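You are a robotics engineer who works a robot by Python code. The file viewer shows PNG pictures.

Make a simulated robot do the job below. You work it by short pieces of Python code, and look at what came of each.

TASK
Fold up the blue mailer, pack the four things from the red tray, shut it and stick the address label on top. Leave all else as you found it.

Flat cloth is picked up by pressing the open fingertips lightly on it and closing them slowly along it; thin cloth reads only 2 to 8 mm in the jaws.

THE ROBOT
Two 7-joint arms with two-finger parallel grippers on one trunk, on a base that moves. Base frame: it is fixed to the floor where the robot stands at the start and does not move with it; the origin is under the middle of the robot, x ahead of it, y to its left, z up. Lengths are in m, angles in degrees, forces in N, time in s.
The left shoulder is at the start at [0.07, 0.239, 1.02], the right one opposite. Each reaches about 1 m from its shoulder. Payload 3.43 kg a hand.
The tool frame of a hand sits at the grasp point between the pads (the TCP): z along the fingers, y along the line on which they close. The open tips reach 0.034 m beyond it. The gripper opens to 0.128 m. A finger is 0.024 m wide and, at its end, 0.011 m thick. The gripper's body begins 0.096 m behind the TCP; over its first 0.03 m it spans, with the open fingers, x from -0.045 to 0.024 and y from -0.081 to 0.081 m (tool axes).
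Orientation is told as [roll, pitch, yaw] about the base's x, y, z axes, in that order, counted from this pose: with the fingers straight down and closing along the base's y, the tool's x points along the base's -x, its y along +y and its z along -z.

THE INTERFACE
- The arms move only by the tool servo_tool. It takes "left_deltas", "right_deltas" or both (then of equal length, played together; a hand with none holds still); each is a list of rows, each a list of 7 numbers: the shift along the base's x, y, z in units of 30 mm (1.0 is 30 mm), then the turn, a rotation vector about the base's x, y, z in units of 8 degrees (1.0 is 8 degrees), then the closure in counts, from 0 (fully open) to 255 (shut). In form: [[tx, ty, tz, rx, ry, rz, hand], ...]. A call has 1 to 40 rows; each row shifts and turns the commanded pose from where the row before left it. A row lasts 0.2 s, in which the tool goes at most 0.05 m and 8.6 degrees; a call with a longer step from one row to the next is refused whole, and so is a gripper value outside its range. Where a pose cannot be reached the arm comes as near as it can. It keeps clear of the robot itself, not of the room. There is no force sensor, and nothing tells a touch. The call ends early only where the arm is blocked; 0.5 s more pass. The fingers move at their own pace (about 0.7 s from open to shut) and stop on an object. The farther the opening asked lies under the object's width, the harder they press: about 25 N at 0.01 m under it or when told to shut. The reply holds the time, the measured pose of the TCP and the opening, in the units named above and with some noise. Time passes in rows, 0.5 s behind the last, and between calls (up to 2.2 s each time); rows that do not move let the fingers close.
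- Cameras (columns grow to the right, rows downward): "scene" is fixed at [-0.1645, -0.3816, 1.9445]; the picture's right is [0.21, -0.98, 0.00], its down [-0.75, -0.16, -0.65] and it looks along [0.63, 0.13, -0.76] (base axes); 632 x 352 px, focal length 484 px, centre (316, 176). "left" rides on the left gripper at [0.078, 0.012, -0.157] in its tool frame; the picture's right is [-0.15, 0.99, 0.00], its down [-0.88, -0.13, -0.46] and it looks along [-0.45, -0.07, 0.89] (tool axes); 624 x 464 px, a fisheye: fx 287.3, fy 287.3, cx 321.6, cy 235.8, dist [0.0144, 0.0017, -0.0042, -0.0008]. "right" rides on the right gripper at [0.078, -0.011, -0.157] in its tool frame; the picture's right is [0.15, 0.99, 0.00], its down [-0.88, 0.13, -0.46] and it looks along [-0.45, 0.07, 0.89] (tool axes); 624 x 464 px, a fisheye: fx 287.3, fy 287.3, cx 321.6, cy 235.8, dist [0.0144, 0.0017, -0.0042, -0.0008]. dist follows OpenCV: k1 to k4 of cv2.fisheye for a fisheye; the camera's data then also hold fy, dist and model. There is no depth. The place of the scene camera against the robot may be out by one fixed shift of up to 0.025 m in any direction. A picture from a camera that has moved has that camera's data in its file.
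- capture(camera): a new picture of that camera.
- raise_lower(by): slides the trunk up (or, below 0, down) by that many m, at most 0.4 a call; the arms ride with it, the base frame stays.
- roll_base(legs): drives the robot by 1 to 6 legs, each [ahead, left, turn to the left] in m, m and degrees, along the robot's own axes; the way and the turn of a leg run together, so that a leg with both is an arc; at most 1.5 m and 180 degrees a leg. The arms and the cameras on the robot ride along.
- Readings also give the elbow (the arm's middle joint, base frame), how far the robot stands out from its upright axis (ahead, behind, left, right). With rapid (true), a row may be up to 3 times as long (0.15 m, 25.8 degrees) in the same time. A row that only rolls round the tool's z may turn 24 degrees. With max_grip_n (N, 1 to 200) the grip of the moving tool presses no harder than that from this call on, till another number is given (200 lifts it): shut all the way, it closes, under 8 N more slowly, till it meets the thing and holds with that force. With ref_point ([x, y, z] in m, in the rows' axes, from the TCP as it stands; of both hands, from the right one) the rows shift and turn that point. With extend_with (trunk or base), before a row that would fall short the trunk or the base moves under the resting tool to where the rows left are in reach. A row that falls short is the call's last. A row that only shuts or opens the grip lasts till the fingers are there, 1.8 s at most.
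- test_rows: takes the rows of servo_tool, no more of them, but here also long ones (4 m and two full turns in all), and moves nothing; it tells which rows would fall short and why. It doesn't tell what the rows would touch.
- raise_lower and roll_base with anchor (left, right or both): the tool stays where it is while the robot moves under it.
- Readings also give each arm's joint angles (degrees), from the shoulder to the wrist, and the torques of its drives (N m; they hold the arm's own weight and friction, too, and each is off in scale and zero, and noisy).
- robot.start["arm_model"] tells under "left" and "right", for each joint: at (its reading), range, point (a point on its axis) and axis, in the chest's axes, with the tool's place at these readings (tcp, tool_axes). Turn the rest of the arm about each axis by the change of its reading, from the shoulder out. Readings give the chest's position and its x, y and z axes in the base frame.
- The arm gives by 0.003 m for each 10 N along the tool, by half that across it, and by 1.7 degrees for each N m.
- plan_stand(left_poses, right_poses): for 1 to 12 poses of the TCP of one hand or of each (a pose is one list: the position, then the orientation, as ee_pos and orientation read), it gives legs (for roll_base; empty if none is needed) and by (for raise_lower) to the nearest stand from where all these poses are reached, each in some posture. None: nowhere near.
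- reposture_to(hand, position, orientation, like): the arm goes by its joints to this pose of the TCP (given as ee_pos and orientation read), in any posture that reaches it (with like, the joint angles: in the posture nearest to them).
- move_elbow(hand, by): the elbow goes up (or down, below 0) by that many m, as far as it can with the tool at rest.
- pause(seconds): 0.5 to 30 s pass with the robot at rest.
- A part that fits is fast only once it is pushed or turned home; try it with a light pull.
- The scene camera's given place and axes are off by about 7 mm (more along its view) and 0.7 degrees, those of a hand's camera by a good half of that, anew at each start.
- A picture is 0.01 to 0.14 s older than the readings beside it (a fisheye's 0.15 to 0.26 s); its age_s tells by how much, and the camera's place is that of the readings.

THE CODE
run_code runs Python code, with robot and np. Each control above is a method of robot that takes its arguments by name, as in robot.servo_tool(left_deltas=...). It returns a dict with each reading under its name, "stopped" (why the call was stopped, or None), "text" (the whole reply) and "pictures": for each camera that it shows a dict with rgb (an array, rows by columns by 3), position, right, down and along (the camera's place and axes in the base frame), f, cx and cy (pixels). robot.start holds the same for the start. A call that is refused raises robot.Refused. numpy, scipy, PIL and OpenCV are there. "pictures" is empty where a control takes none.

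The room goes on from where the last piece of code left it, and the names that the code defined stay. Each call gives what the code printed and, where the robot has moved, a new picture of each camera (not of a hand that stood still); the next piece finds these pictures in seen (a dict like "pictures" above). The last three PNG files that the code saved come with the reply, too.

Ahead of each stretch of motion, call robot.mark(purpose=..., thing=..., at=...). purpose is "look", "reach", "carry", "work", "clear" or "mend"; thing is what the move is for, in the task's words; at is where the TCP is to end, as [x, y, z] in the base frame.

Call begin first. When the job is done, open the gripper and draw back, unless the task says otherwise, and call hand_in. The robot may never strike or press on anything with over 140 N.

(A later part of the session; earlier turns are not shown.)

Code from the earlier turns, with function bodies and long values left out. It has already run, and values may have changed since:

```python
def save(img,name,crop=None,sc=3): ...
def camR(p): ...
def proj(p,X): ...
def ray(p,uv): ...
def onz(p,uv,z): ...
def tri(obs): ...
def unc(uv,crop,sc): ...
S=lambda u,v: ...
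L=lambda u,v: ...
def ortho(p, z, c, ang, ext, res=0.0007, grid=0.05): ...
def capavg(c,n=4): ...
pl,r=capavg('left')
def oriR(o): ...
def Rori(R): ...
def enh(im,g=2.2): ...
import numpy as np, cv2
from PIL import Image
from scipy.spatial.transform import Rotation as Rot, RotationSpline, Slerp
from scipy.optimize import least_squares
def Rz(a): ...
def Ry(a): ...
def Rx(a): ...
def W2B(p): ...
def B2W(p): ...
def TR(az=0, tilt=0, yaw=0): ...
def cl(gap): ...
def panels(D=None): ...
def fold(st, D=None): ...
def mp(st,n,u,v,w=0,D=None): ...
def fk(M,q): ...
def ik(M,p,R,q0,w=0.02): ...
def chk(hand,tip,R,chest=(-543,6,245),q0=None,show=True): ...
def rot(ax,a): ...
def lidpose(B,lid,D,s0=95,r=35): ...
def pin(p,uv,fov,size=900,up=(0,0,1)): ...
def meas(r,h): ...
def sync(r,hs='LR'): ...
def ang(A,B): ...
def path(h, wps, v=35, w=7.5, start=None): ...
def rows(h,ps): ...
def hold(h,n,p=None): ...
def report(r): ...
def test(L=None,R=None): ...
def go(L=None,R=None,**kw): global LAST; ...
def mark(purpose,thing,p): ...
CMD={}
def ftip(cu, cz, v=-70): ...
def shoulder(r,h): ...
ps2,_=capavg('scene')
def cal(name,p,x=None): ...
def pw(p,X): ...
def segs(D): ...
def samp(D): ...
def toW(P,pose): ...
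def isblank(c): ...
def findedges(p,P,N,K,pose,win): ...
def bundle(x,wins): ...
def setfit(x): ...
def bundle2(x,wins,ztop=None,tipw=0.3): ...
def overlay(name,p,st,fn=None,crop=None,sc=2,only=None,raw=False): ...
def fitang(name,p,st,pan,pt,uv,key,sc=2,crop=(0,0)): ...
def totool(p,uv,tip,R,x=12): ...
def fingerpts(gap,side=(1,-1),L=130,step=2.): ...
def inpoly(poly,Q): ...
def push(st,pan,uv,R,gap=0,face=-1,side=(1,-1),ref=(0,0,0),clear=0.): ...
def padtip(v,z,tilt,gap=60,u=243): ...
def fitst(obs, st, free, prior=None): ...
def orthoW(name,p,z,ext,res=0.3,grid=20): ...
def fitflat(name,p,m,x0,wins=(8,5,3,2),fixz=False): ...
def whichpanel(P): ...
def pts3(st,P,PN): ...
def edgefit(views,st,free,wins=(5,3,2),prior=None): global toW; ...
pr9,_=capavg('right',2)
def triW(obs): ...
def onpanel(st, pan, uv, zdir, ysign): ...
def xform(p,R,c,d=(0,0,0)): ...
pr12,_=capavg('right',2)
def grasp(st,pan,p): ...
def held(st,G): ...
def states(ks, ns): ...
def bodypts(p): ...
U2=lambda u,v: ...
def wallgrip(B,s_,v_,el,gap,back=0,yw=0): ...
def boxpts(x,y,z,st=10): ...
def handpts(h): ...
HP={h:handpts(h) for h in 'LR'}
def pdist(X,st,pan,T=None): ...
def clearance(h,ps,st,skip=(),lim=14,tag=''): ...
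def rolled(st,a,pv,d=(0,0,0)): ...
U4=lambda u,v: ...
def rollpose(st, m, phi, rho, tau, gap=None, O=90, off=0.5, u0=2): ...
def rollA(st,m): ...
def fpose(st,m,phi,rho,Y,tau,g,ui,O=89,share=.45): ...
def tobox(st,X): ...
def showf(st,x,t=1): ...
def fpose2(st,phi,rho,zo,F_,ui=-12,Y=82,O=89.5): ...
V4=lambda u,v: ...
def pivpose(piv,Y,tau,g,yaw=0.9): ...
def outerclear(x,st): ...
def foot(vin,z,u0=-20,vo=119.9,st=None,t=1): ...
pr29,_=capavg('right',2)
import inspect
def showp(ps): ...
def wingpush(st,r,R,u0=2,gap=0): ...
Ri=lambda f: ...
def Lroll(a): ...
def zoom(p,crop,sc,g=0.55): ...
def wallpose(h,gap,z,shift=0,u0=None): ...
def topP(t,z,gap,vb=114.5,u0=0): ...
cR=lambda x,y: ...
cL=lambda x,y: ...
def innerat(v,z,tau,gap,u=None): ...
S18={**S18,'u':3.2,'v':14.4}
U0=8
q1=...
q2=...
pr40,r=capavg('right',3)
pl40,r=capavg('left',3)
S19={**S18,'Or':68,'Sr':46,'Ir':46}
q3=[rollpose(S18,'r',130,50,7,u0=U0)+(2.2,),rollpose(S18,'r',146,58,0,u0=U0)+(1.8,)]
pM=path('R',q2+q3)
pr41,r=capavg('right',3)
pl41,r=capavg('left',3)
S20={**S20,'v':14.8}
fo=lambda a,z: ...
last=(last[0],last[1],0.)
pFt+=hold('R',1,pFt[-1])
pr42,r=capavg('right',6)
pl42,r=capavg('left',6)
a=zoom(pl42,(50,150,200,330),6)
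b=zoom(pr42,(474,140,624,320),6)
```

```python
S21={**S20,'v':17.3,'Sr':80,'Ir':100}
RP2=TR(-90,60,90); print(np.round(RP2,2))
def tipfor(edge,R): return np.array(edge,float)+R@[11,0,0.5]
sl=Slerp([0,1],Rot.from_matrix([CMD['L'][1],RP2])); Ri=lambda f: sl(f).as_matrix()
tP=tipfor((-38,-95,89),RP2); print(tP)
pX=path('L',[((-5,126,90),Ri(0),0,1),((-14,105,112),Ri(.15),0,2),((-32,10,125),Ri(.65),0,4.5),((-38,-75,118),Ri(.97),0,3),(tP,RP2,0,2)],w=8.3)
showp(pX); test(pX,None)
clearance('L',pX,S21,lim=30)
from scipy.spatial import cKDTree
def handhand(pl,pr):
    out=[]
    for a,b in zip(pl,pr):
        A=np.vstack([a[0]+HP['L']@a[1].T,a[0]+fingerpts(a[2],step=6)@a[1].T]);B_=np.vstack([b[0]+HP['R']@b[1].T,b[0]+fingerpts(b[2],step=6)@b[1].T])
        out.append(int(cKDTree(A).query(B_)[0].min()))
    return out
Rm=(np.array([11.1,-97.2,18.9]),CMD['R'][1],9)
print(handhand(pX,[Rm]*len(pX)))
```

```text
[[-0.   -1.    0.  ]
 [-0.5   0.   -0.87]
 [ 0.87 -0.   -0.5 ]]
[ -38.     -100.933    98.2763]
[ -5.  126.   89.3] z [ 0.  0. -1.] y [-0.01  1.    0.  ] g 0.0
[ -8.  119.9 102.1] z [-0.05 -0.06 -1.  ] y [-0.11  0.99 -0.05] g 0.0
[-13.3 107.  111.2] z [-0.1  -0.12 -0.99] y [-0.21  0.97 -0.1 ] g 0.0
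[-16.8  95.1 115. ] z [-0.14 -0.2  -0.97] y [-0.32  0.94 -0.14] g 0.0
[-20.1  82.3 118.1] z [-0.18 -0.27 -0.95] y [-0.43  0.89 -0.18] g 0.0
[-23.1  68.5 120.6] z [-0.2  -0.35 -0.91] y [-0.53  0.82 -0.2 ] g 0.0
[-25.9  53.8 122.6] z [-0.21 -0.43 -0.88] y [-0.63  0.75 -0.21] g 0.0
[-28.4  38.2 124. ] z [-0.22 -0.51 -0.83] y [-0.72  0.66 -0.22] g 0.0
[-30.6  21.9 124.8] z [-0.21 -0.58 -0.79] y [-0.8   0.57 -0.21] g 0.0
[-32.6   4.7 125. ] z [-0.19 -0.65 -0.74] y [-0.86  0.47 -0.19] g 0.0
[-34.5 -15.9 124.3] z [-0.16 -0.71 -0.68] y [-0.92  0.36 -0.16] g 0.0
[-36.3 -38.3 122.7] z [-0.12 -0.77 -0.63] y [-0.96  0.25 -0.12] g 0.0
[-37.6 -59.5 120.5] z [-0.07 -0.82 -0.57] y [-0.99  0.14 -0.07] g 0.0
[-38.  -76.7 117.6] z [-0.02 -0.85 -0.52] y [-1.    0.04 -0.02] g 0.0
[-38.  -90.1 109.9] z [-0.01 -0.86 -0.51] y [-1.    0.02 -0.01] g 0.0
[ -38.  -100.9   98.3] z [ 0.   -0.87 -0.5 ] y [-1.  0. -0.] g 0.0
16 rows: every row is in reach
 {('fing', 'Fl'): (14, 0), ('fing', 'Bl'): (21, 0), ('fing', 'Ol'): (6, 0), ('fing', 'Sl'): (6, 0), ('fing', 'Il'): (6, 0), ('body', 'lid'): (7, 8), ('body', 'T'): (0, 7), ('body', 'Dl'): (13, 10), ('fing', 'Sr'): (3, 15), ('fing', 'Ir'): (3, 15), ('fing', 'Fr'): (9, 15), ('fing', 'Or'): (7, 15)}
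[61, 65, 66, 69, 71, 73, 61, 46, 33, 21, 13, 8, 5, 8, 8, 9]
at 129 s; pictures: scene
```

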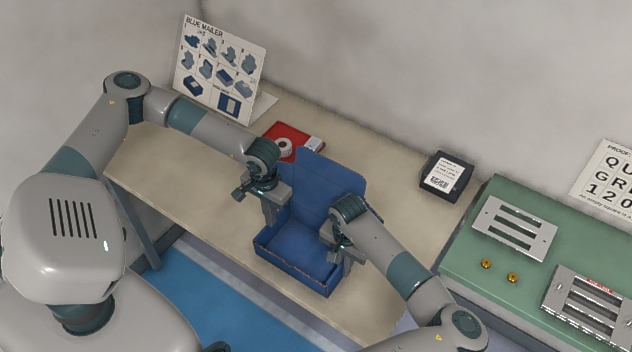

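```python
def mk(az,tl,yw,u):
    R=TR(az,tl,yw); F=fingerpts(0,step=2)@R.T; low=F[F[:,2]<F[:,2].min()+0.6].mean(0)
    return R,np.array([u,-95,89])-low
for az,tl,yw,u in [(-90,65,90,-40),(-75,60,90,-38),(-70,65,100,-35),(-70,65,110,-35),(-60,65,120,-35),(-60,65,30,-35),(-75,68,105,-35),(-45,62,45,-35),(-45,62,135,-35)]:
    R,t_=mk(az,tl,yw,u); print(az,tl,yw,np.round(t_), handhand([(t_,R,0),(t_+[0,20,10],R,0),(t_+[0,0,-8],R,0)],[Rm]*3),end=' '); clearance('L',[(t_+[0,0,-6],R,0)],S21,skip=('Sr','Ir','Fr','Or'),lim=30)
```

```text
-90 65 90 [ -40. -100.  100.] [11, 11, 12]  {('body', 'F'): (27, 0), ('fing', 'F'): (27, 0)}
-75 60 90 [ -29. -100.  101.] [17, 14, 16]  {}
-70 65 100 [-25. -98. 101.] [14, 13, 14]  {('body', 'F'): (27, 0)}
-70 65 110 [ -33. -100.  100.] [20, 20, 20]  {('body', 'F'): (27, 0), ('fing', 'F'): (26, 0)}
-60 65 120 [-32. -99. 100.] [20, 19, 20]  {('body', 'F'): (28, 0), ('fing', 'F'): (24, 0)}
-60 65 30 [-33. -99.  99.] [19, 19, 19]  {('body', 'F'): (-1, 0), ('fing', 'F'): (21, 0)}
-75 68 105 [-34. -99. 100.] [21, 19, 21]  {('body', 'F'): (20, 0), ('fing', 'F'): (26, 0)}
-45 62 45 [-32. -98.  98.] [18, 19, 18]  {('body', 'F'): (26, 0), ('fing', 'F'): (20, 0)}
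-45 62 135 [-31. -99. 100.] [18, 18, 18]  {('fing', 'F'): (23, 0)}
at 129 s; pictures: none, as the robot has not moved
```

```python
RP2,tP=mk(-45,58,45,-37); print(tP)
Ri=lambda f: TR(-45,58*f,0.8+44.2*f)
pX=path('L',[((-5.5,126,92),Ri(0),0,1),((-14,105,110),Ri(.15),0,1.6),((-34,10,118),Ri(.65),0,4),((-37,-72,112),Ri(.97),0,2.6),(tP,RP2,0,1.8)],w=8.3)
print(len(pX)); test(pX,None)
clearance('L',pX,S21,lim=30)
print(handhand(pX,[Rm]*len(pX)))
```

```text
[-33.0656 -98.9344  97.9045]
12
12 rows: left hand would fall short: row 10, 11, 12 (row 10: joint 5 at its end (1 is at the shoulder); short by 0.013 m and 4.0 degrees; another posture of the arm reaches the last pose; with extend_with the robot looks for a place from which the rows are in reach)
 {('fing', 'Fl'): (16, 0), ('fing', 'Bl'): (23, 0), ('fing', 'Ol'): (8, 0), ('fing', 'Sl'): (8, 0), ('fing', 'Il'): (8, 0), ('fing', 'Sr'): (5, 11), ('fing', 'Ir'): (5, 11), ('fing', 'Fr'): (9, 11), ('fing', 'Or'): (6, 11), ('fing', 'F'): (28, 11)}
[61, 65, 66, 69, 72, 55, 37, 22, 23, 26, 22, 19]
at 129 s; pictures: scene
```

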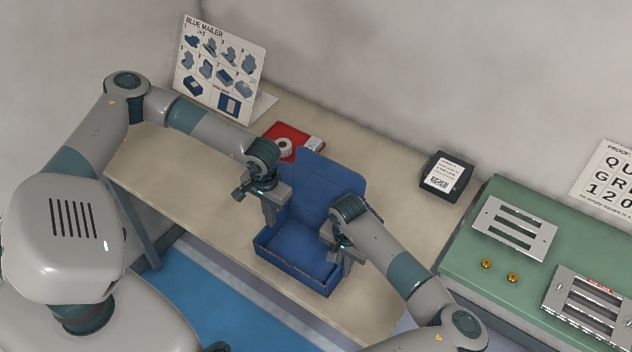

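```python
def mkpath(az,tl,yw,u=-37):
    R,t_=mk(az,tl,yw,u); Ri=lambda f: TR(az,tl*f,0.8+(yw-.8)*f)
    return path('L',[((-5.5,126,92),Ri(0),0,1),((-14,105,110),Ri(.15),0,1.6),((-36,10,118),Ri(.65),0,4),((t_[0]-3,-72,112),Ri(.97),0,2.6),(t_,R,0,1.8)],w=8.3)
for a in [(-58,55,32),(-60,58,50),(-62,60,70),(-62,58,118),(-55,48,35)]:
    p_=mkpath(*a); print(a,len(p_),handhand(p_,[Rm]*len(p_))[-6:]); test(p_,None); clearance('L',p_[2:],S21,skip=('Sr','Ir','Fr','Or'),lim=22)
```

```text
(-58, 55, 32) 11 [45, 26, 20, 24, 21, 19]
11 rows: every row is in reach
 {}
(-60, 58, 50) 12 [38, 25, 25, 30, 27, 16]
12 rows: every row is in reach
 {}
(-62, 60, 70) 14 [30, 24, 24, 27, 22, 18]
14 rows: every row is in reach
 {}
(-62, 58, 118) 18 [21, 22, 23, 24, 23, 20]
18 rows: every row is in reach
 {}
(-55, 48, 35) 11 [45, 25, 18, 22, 16, 8]
11 rows: every row is in reach
 {}
at 129 s; pictures: scene
```

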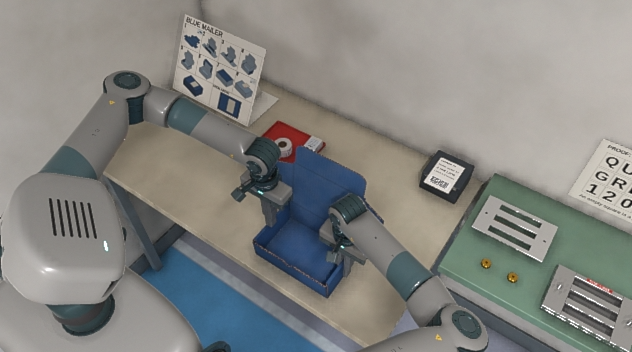

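```python
pX=mkpath(-58,55,32,-38)
mark('reach','blue mailer: right side wall top',pX[-1])
r=go(pX,None)
pr43,r=capavg('right',4); pl43,r=capavg('left',4)
overlay('right',pr43,S21,'/tmp/r.png',sc=2,raw=True)
overlay('left',pl43,S21,'/tmp/l.png',sc=2)
```

```text
t 132.3 stopped None
L tip [ -36.  -100.7  101.7] err [-1.2 -0.6  4.1] rot err [0.  0.  0.2] gap 0.0 q [  54   28  -87  126 -161   54  -43] tq [20.28, -1.37, 9.17, 3.47, -0.97, -0.69, -0.08]
R tip [ 11.2 -97.5  18.9] err [-0.6  2.9  6.4] rot err [ 0.1 -0.1  0.3] gap 8.6 q [  62   29  -79  104 -114   93 -108] tq [22.89, 3.95, 4.29, 0.47, 0.31, 0.17, -0.12]
at 132 s; pictures: scene, left, r.png, l.png
```

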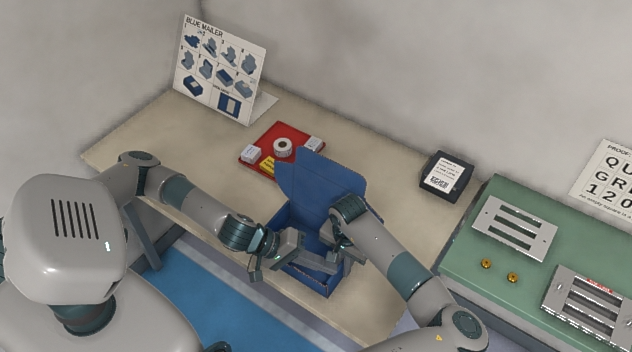

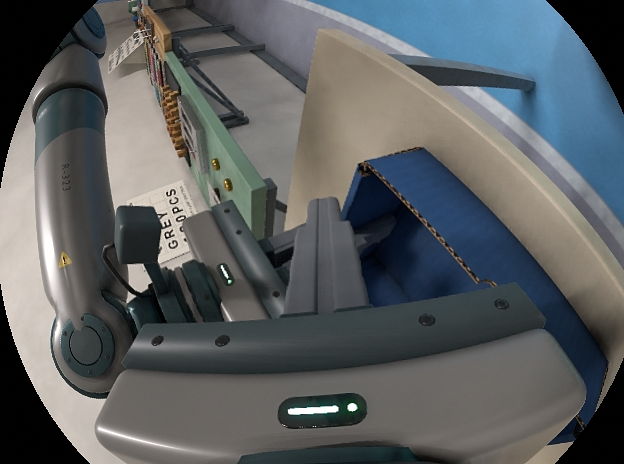

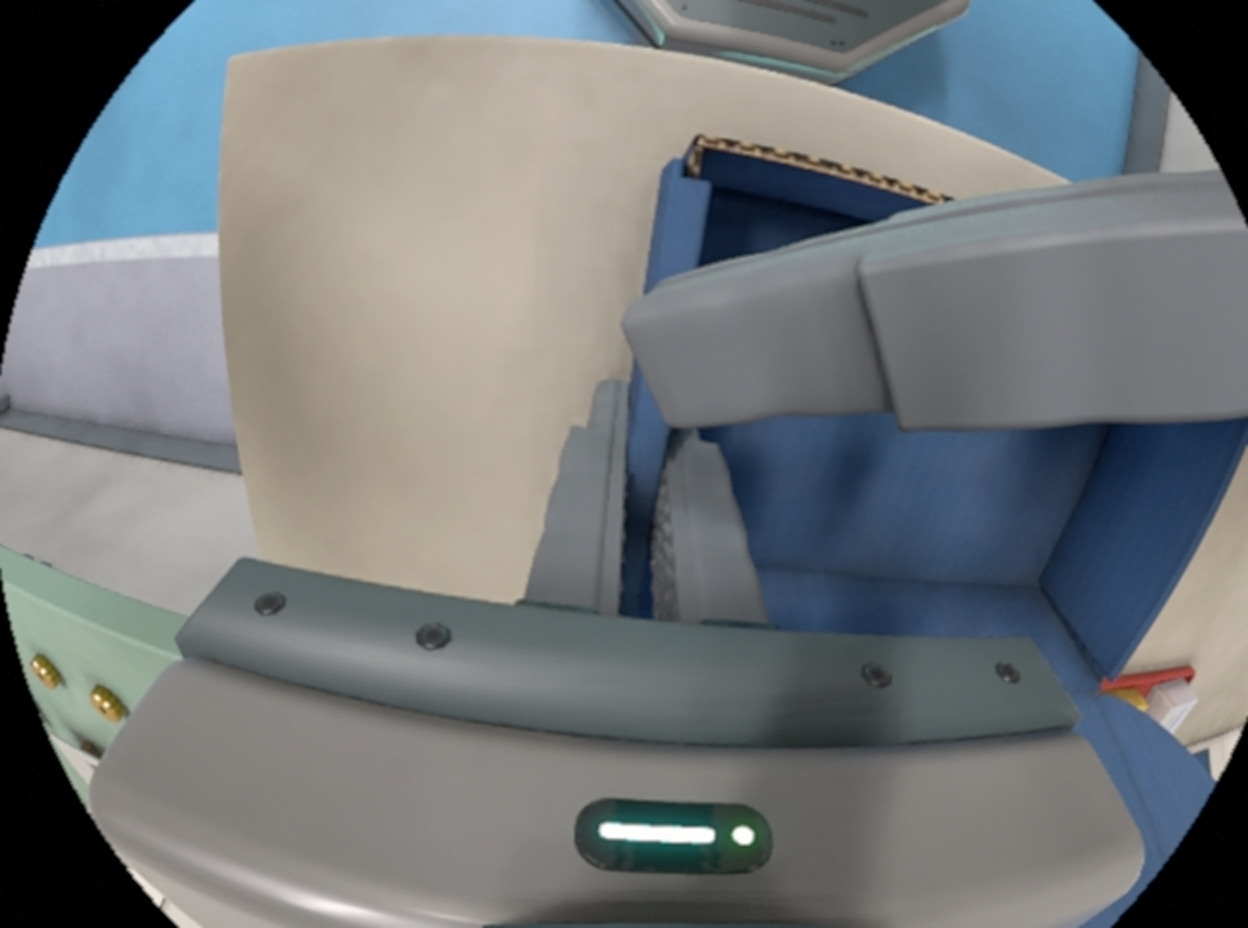

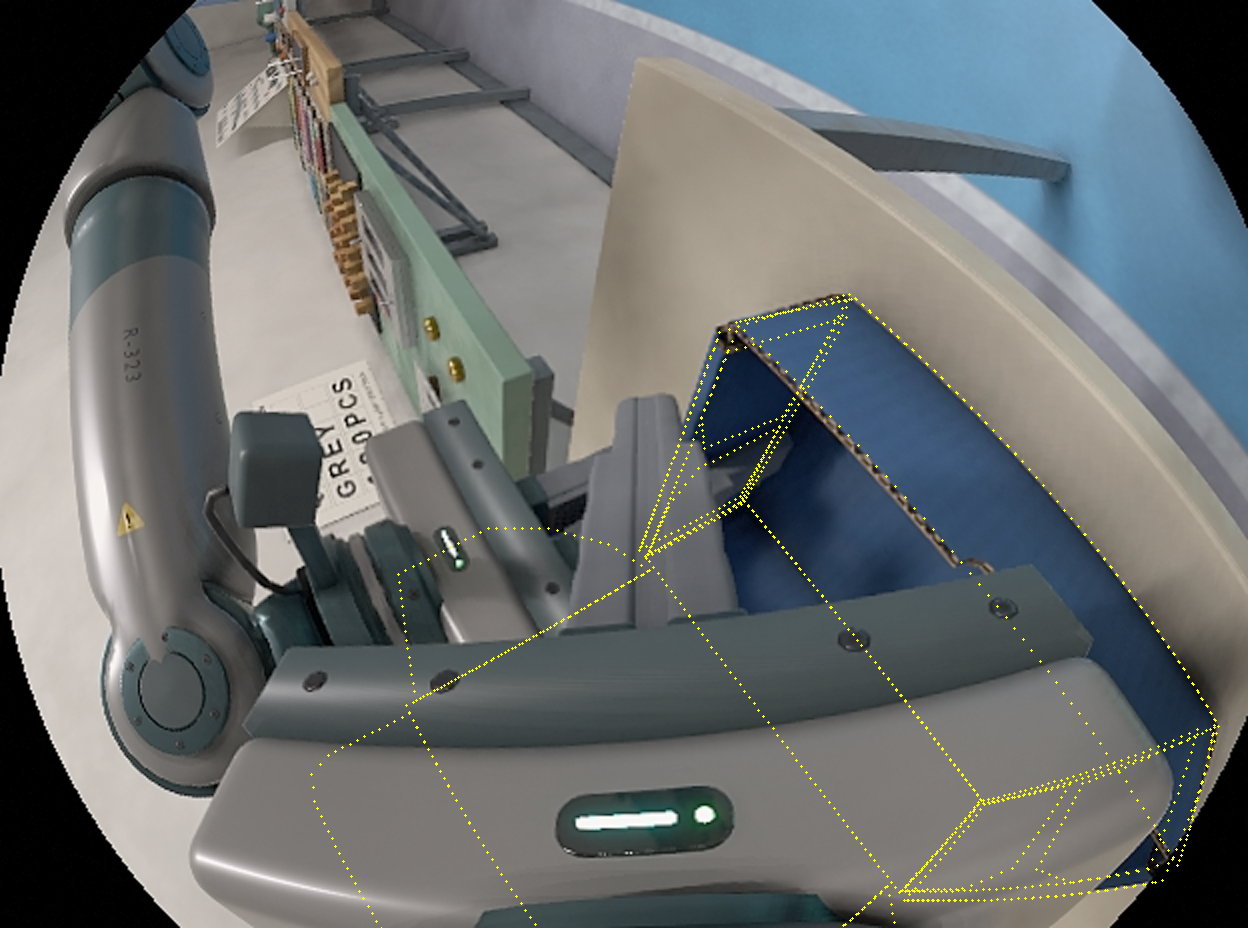

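```python
c0=CMD['L']; cR0=CMD['R']
pl_=path('L',[(c0[0]+[0,1,-9],c0[1],0,1.5),(c0[0]+[0,1,-20],c0[1],0,2.5)]); pl_+=hold('L',3,pl_[-1])
pr_=path('R',[(cR0[0]+[0,1.8,1],cR0[1],0,2)]); pr_+=hold('R',len(pl_)-len(pr_),pr_[-1])
mark('work','blue mailer: right side wall top',pl_[-1])
r=go(pl_,pr_,max_grip_n=4)
pr44,r=capavg('right',4); pl44,r=capavg('left',6)
a=zoom(pl44,(310,140,450,300),6); b=zoom(pr44,(280,55,420,215),6,.7)
Image.fromarray(np.hstack([a,b])).save('/tmp/z.png')
```

```text
t 133.8 stopped None
L tip [-35.9 -99.1  86.8] err [-1.1  0.   9.2] rot err [-1.  -0.7  0.2] gap 0.0 q [  52   29  -87  125 -164   52  -43] tq [11.86, 2.55, 1.96, -0.88, 1.19, 1.35, -0.04]
R tip [ 11.9 -98.8  16. ] err [ 0.1 -0.2  2.5] rot err [ 0.1 -0.2  0.2] gap 9.3 q [  62   29  -79  104 -115   92 -108] tq [25.98, 0.17, 7.13, 4.74, 0.93, -0.54, 0.0]
at 134 s; pictures: scene, left, z.png
```

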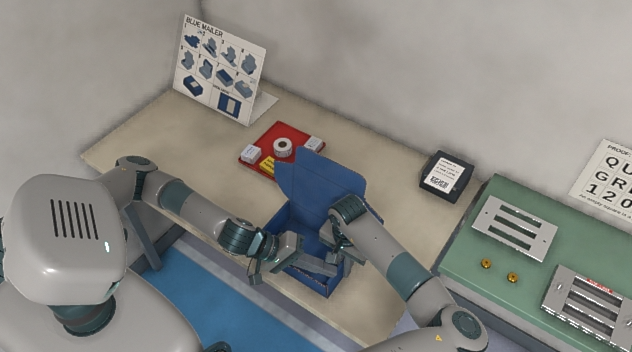

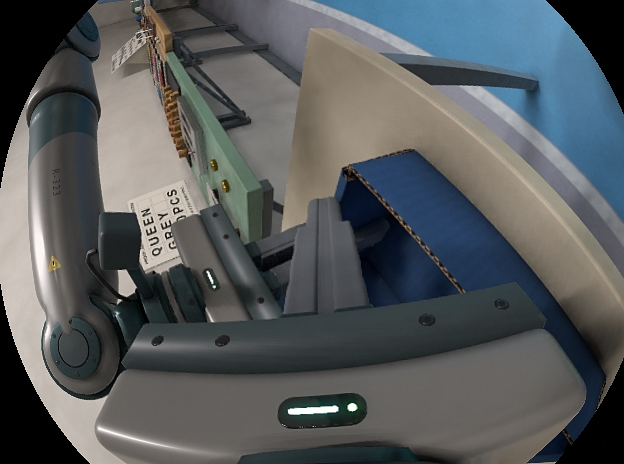

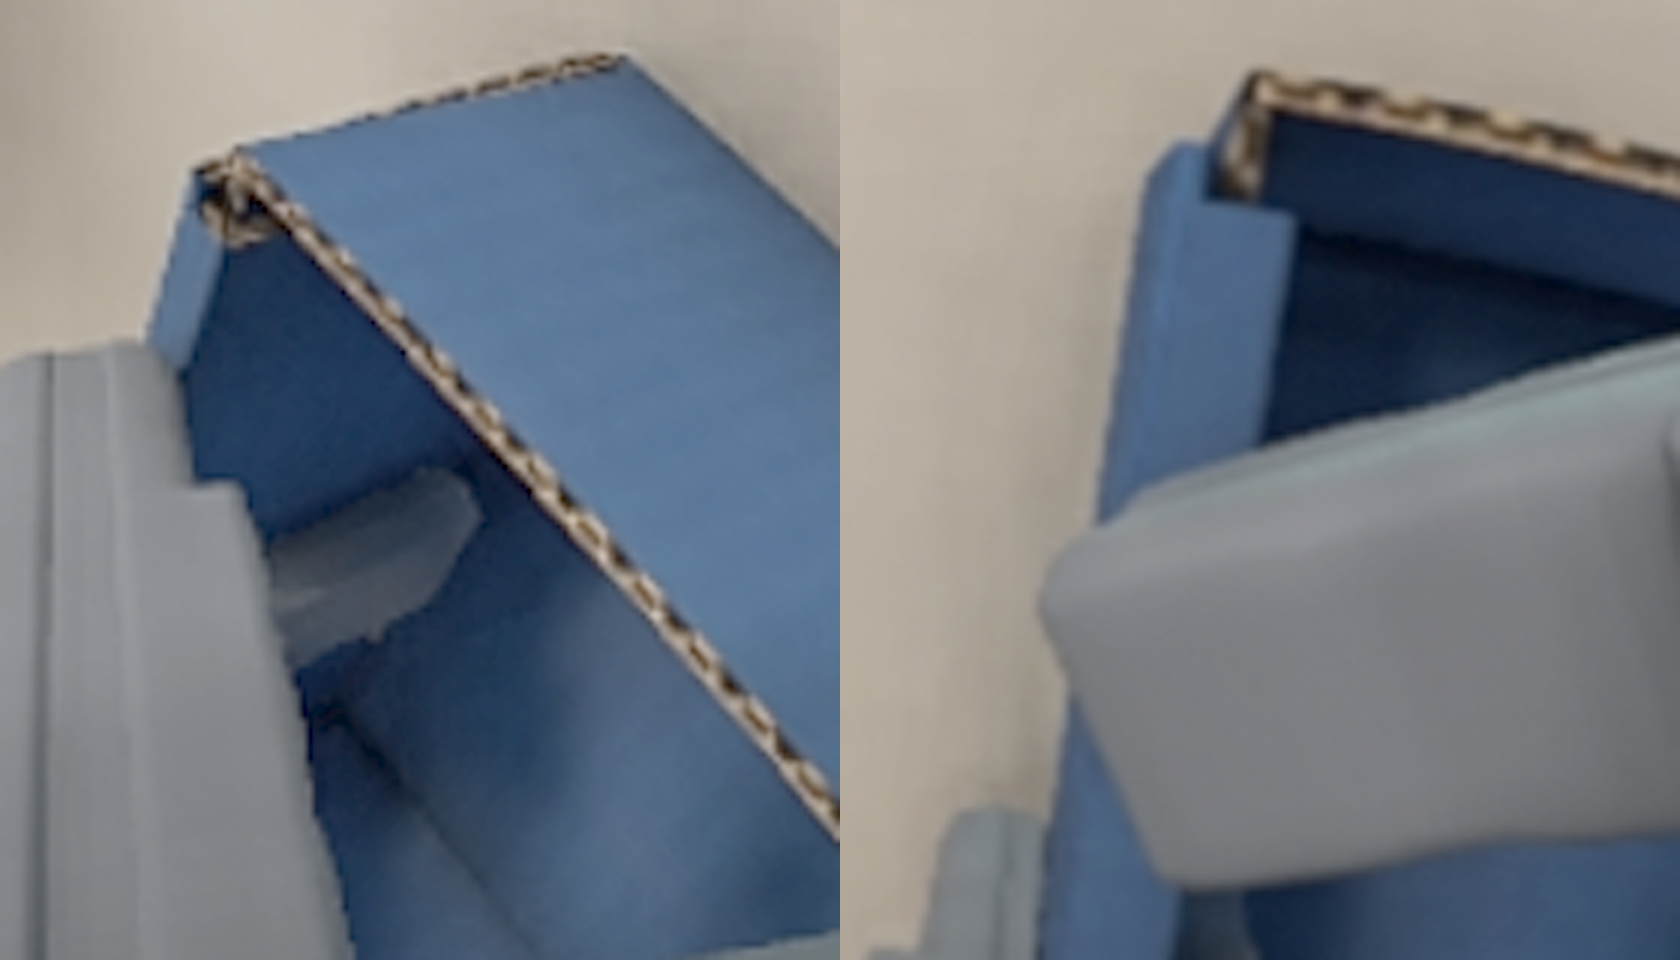

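```python
ps44,r=capavg('scene',12)
print(np.round(meas(r,'L')[0],1), np.round(meas(r,'R')[0],1))
Image.fromarray(zoom(ps44,(230,112,335,192),12,.9)).save('/tmp/s.png')
# which stored pictures show the tray?
allp={k:v for k,v in globals().items() if isinstance(v,dict) and 'rgb' in v and k[:2] in('pl','pr')}
for k,p in allp.items():
    cam='left' if k[1]=='l' else 'right'
    try:
        q=cal(cam,p); uv=pw(q,np.array([[275,305,20.]]))[0]
        im=p['rgb'].astype(int); red=((im[...,0]>1.8*im[...,1])&(im[...,0]>80)).sum()
        if red>600: print(k,np.round(uv),red,np.round(B2W(np.array(p['position']))))
    except Exception as e: print(k,e)
```

```text
Traceback (most recent call last):
  File "code107", line 3, in <module>
    print(np.round(meas(r,'L')[0],1), np.round(meas(r,'R')[0],1))
                   ~~~~^^^^^^^
KeyError: 'left_orientation'
at 134 s; pictures: none, as the robot has not moved
```

```python
Image.fromarray(zoom(ps44,(230,112,335,192),12,.9)).save('/tmp/s.png')
allp={k:v for k,v in list(globals().items()) if isinstance(v,dict) and 'rgb' in v and k[:2] in('pl','pr')}
for k,p in allp.items():
    cam='left' if k[1]=='l' else 'right'
    try:
        q=cal(cam,p); uv=pw(q,np.array([[275,305,20.]]))[0]
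        im=p['rgb'].astype(int); red=((im[...,0]>1.8*im[...,1])&(im[...,0]>80)).sum()
        if red>600: print(k,np.round(uv),red,np.round(B2W(np.array(p['position']))))
    except Exception as e: print(k,e)
```

```text
pl [330. 335.] 1739 [-133.  178.  416.]
pr1 [550. 365.] 669 [-261. -488.  394.]
pr6 [-16. 149.] 1647 [ 320. -143.  210.]
pr7 [ 86. 119.] 3993 [ 318. -163.  251.]
pr8 [-23. 155.] 1463 [ 322. -131.  199.]
pr9 [103. 120.] 3826 [ 322. -162.  244.]
pr11 [259.  96.] 1345 [ 290. -363.  243.]
pr12 [250.  78.] 1725 [ 266. -273.  187.]
pr13 [384. 191.] 1108 [   7. -316.  218.]
pr15 [415. 160.] 1056 [ 117. -316.  209.]
pr16 [450.  86.] 1762 [  51. -229.  193.]
pr17 [450.  85.] 1773 [  52. -226.  193.]
pr18 [451.  83.] 1677 [  51. -225.  193.]
pr20 [451.  98.] 1547 [  81. -240.  184.]
pr21 [453.  87.] 1845 [  52. -217.  193.]
pr22 [453.  84.] 1772 [  52. -219.  193.]
pr23 [440.  85.] 1867 [  70. -216.  194.]
pr24 [438.  85.] 1831 [  69. -218.  193.]
pr25 [439.  84.] 1883 [  70. -218.  193.]
pr26 [440.  84.] 1822 [  71. -215.  193.]
pr27 [439.  84.] 1843 [  69. -216.  193.]
pr28 [439.  87.] 1803 [  69. -217.  192.]
pr29 [440.  85.] 1891 [  69. -217.  193.]
at 134 s; pictures: s.png
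```

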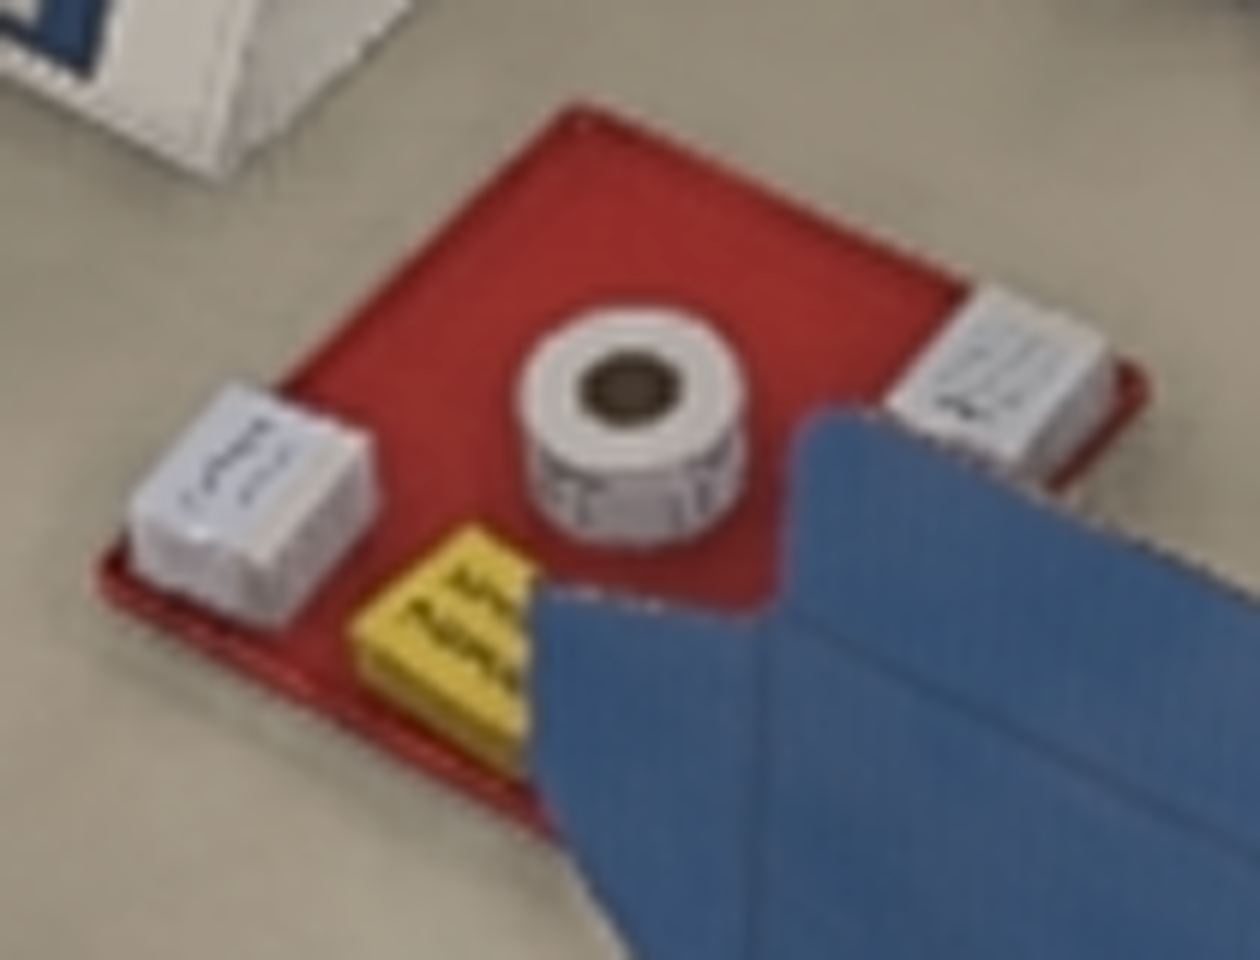

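```python
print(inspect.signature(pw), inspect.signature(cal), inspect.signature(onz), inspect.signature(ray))
def campos(cam,p):
    q=cal(cam,p); 
    # camera centre in W from two rays
    A=[];b=[]
    for uv in ((200,120),(400,120),(300,220)):
        X0=np.array(onz(q,uv,0.)).ravel();X1=np.array(onz(q,uv,50.)).ravel();d=(X1-X0)/np.linalg.norm(X1-X0)
        M=np.eye(3)-np.outer(d,d);A.append(M);b.append(M@X0)
    return np.linalg.lstsq(np.vstack(A),np.concatenate(b),rcond=None)[0]
class VV:
    def __init__(s,cam,p,at,span,size=(800,640),g=.8):
        s.q=cal(cam,p); s.C=campos(cam,p); at=np.array(at,float); z=at-s.C; d=np.linalg.norm(z); z/=d
        x=np.cross(z,[0,0,1.]); 
        if np.linalg.norm(x)<.25: x=np.cross(z,[1.,0,0])
        x/=np.linalg.norm(x); y=np.cross(z,x); s.R=np.array([x,y,z]); s.f=size[0]*d/span; s.c=np.array(size)/2
        uu,vv=np.meshgrid(np.arange(size[0]),np.arange(size[1])); D=np.stack([(uu-s.c[0])/s.f,(vv-s.c[1])/s.f,np.ones_like(uu,float)],-1).reshape(-1,3)@s.R
        m=pw(s.q,s.C+D*d).reshape(size[1],size[0],2).astype(np.float32)
        s.im=np.ascontiguousarray((255*(cv2.remap(p['rgb'],m[...,0],m[...,1],cv2.INTER_CUBIC)/255.)**g).astype(np.uint8))
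    def proj(s,X):
        Y=(np.atleast_2d(X)-s.C)@s.R.T; return Y[:,:2]/Y[:,2:]*s.f+s.c
    def ray(s,uv):
        d=np.array([(uv[0]-s.c[0])/s.f,(uv[1]-s.c[1])/s.f,1])@s.R; return d/np.linalg.norm(d)
    def onz(s,uv,z):
        d=s.ray(uv); return s.C+d*(z-s.C[2])/d[2]
    def draw(s,polys,col=(0,255,0)):
        im=s.im.copy()
        for P_ in polys:
            P_=np.array(P_,float)
            for i in range(len(P_)):
                a,b=P_[i],P_[(i+1)%len(P_)]
                for x in s.proj(np.linspace(a,b,max(2,int(np.linalg.norm(a-b)/2.5)))): cv2.circle(im,(int(round(x[0])),int(round(x[1]))),1,col,-1)
        return im
at=(275,305,20)
Vs=[VV('scene',ps2,at,340),VV('left',pl,at,340),VV('right',pr9,at,340),VV('right',pr29,at,340)]
for v_ in Vs: print(np.round(v_.C))
Image.fromarray(np.vstack([np.hstack([Vs[0].im,Vs[1].im]),np.hstack([Vs[2].im,Vs[3].im])])).save('/tmp/t.png')
```

```text
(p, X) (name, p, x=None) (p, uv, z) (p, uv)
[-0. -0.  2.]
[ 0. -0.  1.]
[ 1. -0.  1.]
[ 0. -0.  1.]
at 134 s; pictures: t.png
```

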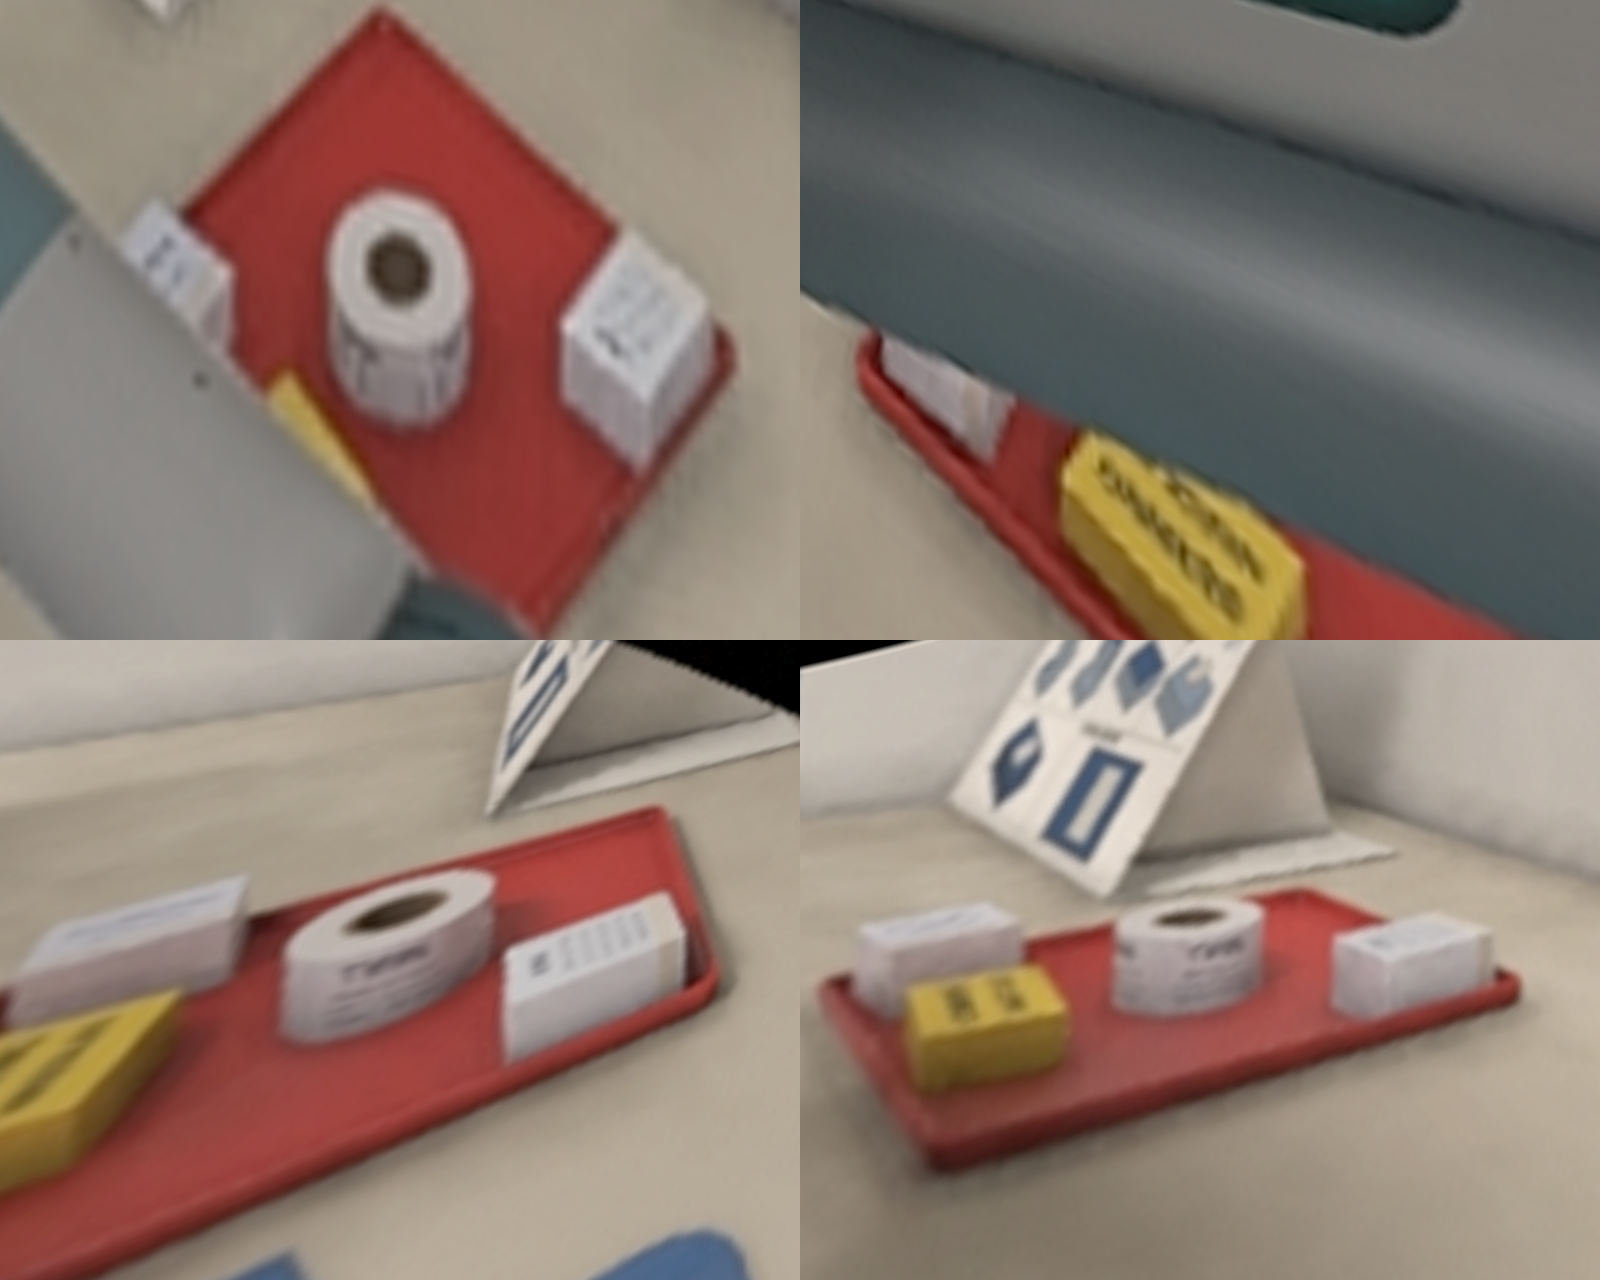

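```python
def campos(cam,p): return np.array(B2W(np.array(cal(cam,p)['position']))).ravel()
Vs=[VV('scene',ps44,at,340),VV('right',pr12,at,340),VV('right',pr9,at,340),VV('right',pr29,at,340)]
for v_ in Vs: print(np.round(v_.C))
Image.fromarray(np.vstack([np.hstack([Vs[0].im,Vs[1].im]),np.hstack([Vs[2].im,Vs[3].im])])).save('/tmp/t.png')
```

```text
[-536. -404. 1168.]
[ 263. -272.  186.]
[ 319. -162.  242.]
[  70. -217.  190.]
at 134 s; pictures: t.png
```

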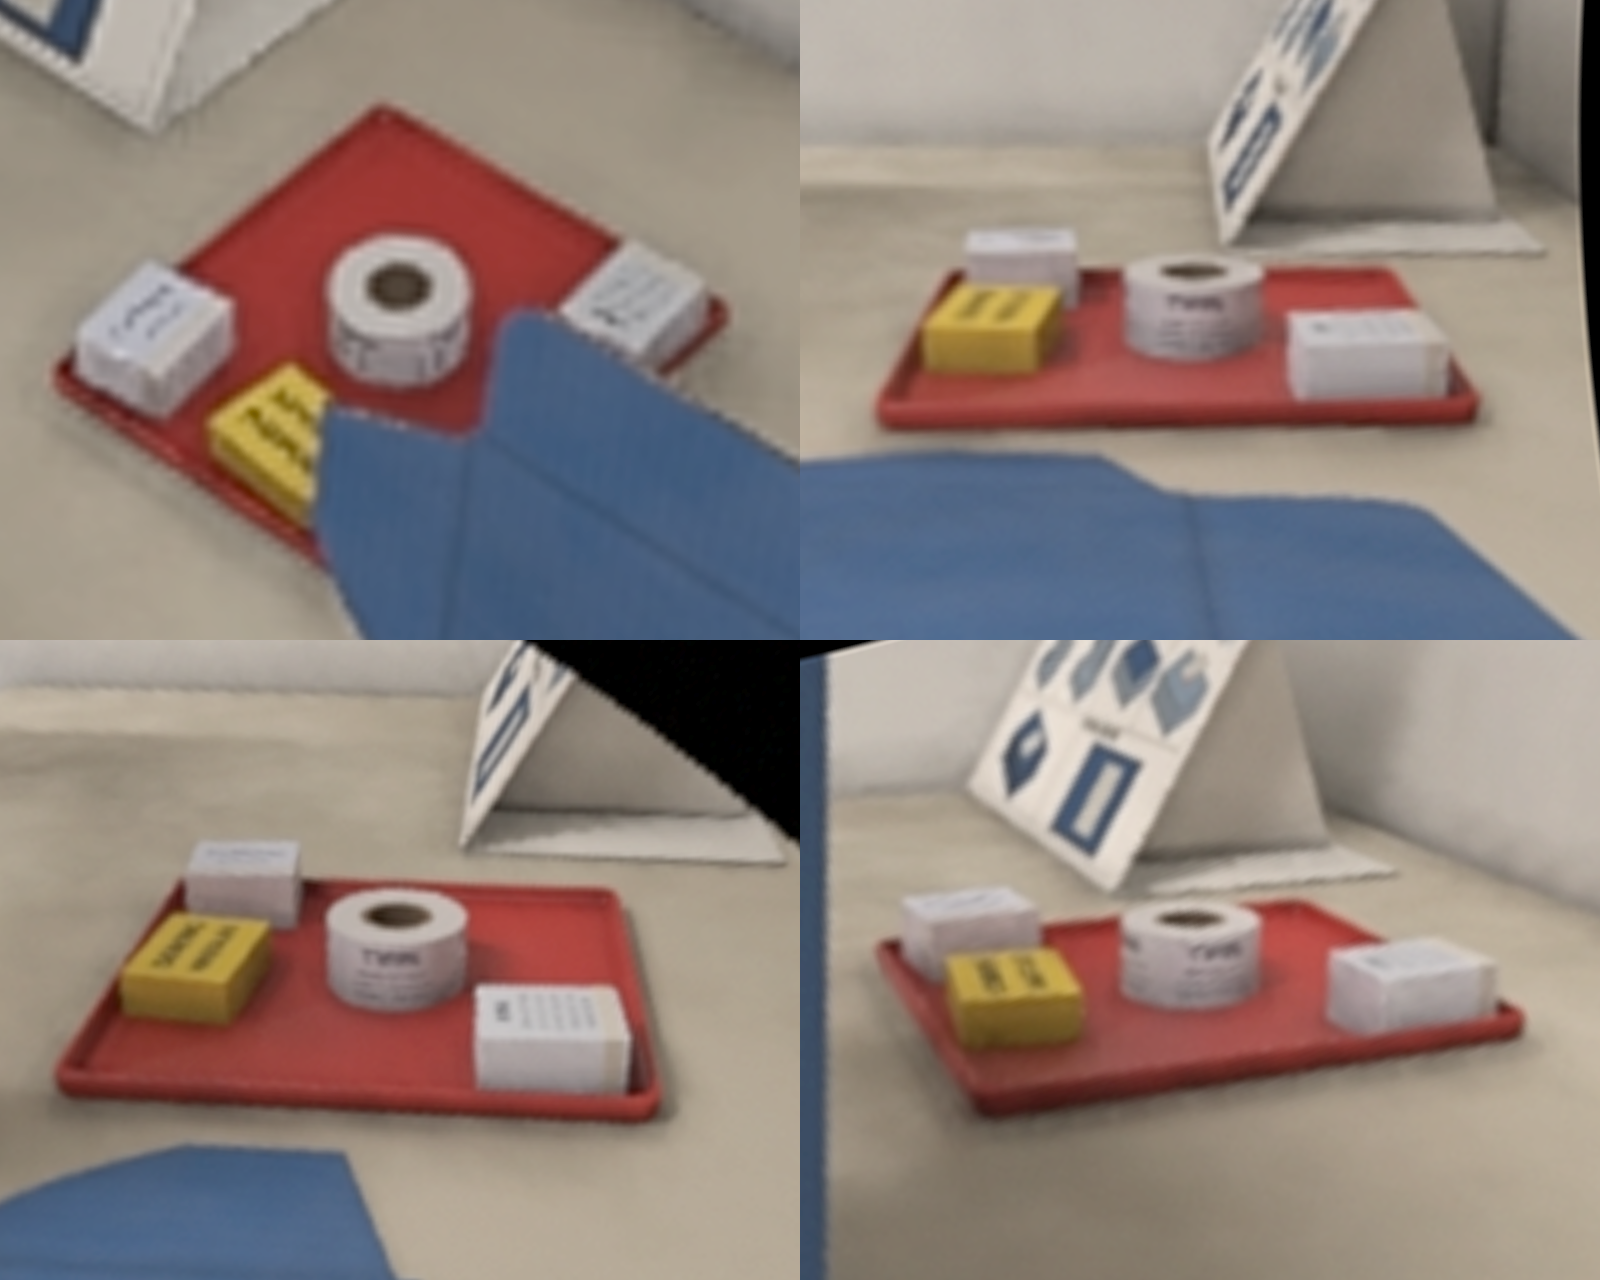

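```python
def cub(p,su,sv,top):
    u,v,yaw,a,b,z0,z1=p; return np.array([u,v,0])+Rz(yaw)@np.array([su*a/2,sv*b/2,z1 if top else z0])
def cubpolys(p):
    c=[(-1,-1),(1,-1),(1,1),(-1,1)]
    return [[cub(p,*k,t) for k in c] for t in (0,1)]+[[cub(p,*k,0),cub(p,*k,1)] for k in c]
def cylpolys(p):
    u,v,d,z0,z1=p; an=np.linspace(0,2*np.pi,40,endpoint=False)
    return [np.c_[u+d/2*np.cos(an),v+d/2*np.sin(an),np.full(40,z)] for z in (z0,z1)]
def fitcub(obs,p0,views,z0=9,sz=1.5):
    f=lambda p: np.r_[np.concatenate([(views[i].proj(cub(p,su,sv,t))[0]-uv)*np.linalg.norm(views[i].C-np.r_[p[:2],20])/views[i].f for i,su,sv,t,uv in obs]),(p[5]-z0)/sz]
    r_=least_squares(f,p0,loss='soft_l1'); print(np.round(r_.x,1),'rms',round(np.sqrt(np.mean(r_.fun**2)),2)); return r_.x
IA=fitcub([(0,-1,1,1,(78,326)),(0,1,1,1,(153,259)),(0,1,-1,1,(232,297)),(0,-1,-1,1,(155,370)),(0,-1,-1,0,(158,418)),(2,-1,-1,1,(186,228)),(2,1,-1,1,(300,232)),(2,-1,1,1,(202,202)),(2,1,1,1,(298,202)),(2,1,-1,0,(298,288)),(3,-1,1,1,(103,256)),(3,1,1,1,(208,247)),(3,1,-1,1,(239,273)),(3,-1,-1,1,(130,283))],[205,375,0,50,40,9,40],Vs)
IY=fitcub([(0,-1,1,1,(208,421)),(0,1,1,1,(292,363)),(0,-1,1,0,(212,453)),(2,-1,-1,1,(122,330)),(2,1,-1,1,(233,338)),(2,1,1,1,(271,281)),(2,-1,1,1,(170,274)),(2,-1,-1,0,(125,377)),(2,1,-1,0,(231,385)),(3,-1,1,1,(146,313)),(3,1,1,1,(260,307)),(3,1,-1,1,(282,356)),(3,-1,-1,1,(158,363)),(3,-1,-1,0,(162,410)),(3,1,-1,0,(283,402)),(1,-1,-1,1,(123,327)),(1,1,-1,1,(238,327)),(1,1,1,1,(261,286)),(1,-1,1,1,(153,285)),(1,1,-1,0,(238,373))],[205,295,0,45,60,9,30],Vs)
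IB=fitcub([(0,1,1,1,(630,240)),(0,1,-1,1,(708,286)),(0,-1,1,1,(560,305)),(2,-1,1,1,(477,345)),(2,1,1,1,(616,345)),(2,1,-1,1,(630,400)),(2,-1,-1,1,(475,398)),(2,-1,-1,0,(477,452)),(3,-1,1,1,(529,310)),(3,1,1,1,(653,298)),(3,1,-1,1,(697,325)),(3,-1,-1,1,(564,340)),(3,-1,-1,0,(564,395))],[355,245,0,55,40,9,35],Vs)
IT=fitcub([(0,-1,1,1,(55,375)),(0,1,1,1,(384,104)),(0,1,-1,1,(730,310)),(2,-1,-1,1,(57,438)),(2,1,-1,1,(660,460)),(2,1,1,1,(614,249)),(3,-1,-1,1,(182,455)),(3,1,-1,1,(724,372)),(3,1,1,1,(503,262)),(3,-1,1,1,(78,303))],[275,305,0,220,200,5.4,18],Vs,z0=5.4)
def triV(o):
    A=[];b=[]
    for v_,uv in o:
        d=v_.ray(uv);M=np.eye(3)-np.outer(d,d);A.append(M);b.append(M@v_.C)
    return np.linalg.lstsq(np.vstack(A),np.concatenate(b),rcond=None)[0]
X=triV([(Vs[0],(399,286)),(Vs[2],(397,275)),(Vs[3],(391,278)),(Vs[1],(394,271))]); print(X, 141*np.linalg.norm(X-Vs[2].C)/Vs[2].f)
IC=[X[0],X[1],59,9,X[2]]
pol=cubpolys(IA)+cubpolys(IY)+cubpolys(IB)+cubpolys(IT)+cylpolys(IC)
ims=[v_.draw(pol) for v_ in Vs]
Image.fromarray(np.vstack([np.hstack(ims[:2]),np.hstack(ims[2:])])).save('/tmp/t.png')
print('stand corner',triV([(Vs[0],(153,132)),(Vs[2],(463,208)),(Vs[3],(311,252)),(Vs[1],(424,244))]))
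```

```text
[195.3 373.3   5.9  49.8  40.7  10.   38.4] rms 1.98
[191.  291.5  -6.9  45.8  55.3   8.4  29.7] rms 1.61
[337.  234.7  -2.4  54.2  38.   10.6  34.4] rms 2.04
[265.3 302.8   0.9 215.6 192.9   5.4  15.3] rms 1.47
[272.9848 305.6338  40.3806] 59.044571251465676
stand corner [292.0012 469.6453  12.3998]
at 134 s; pictures: t.png
```

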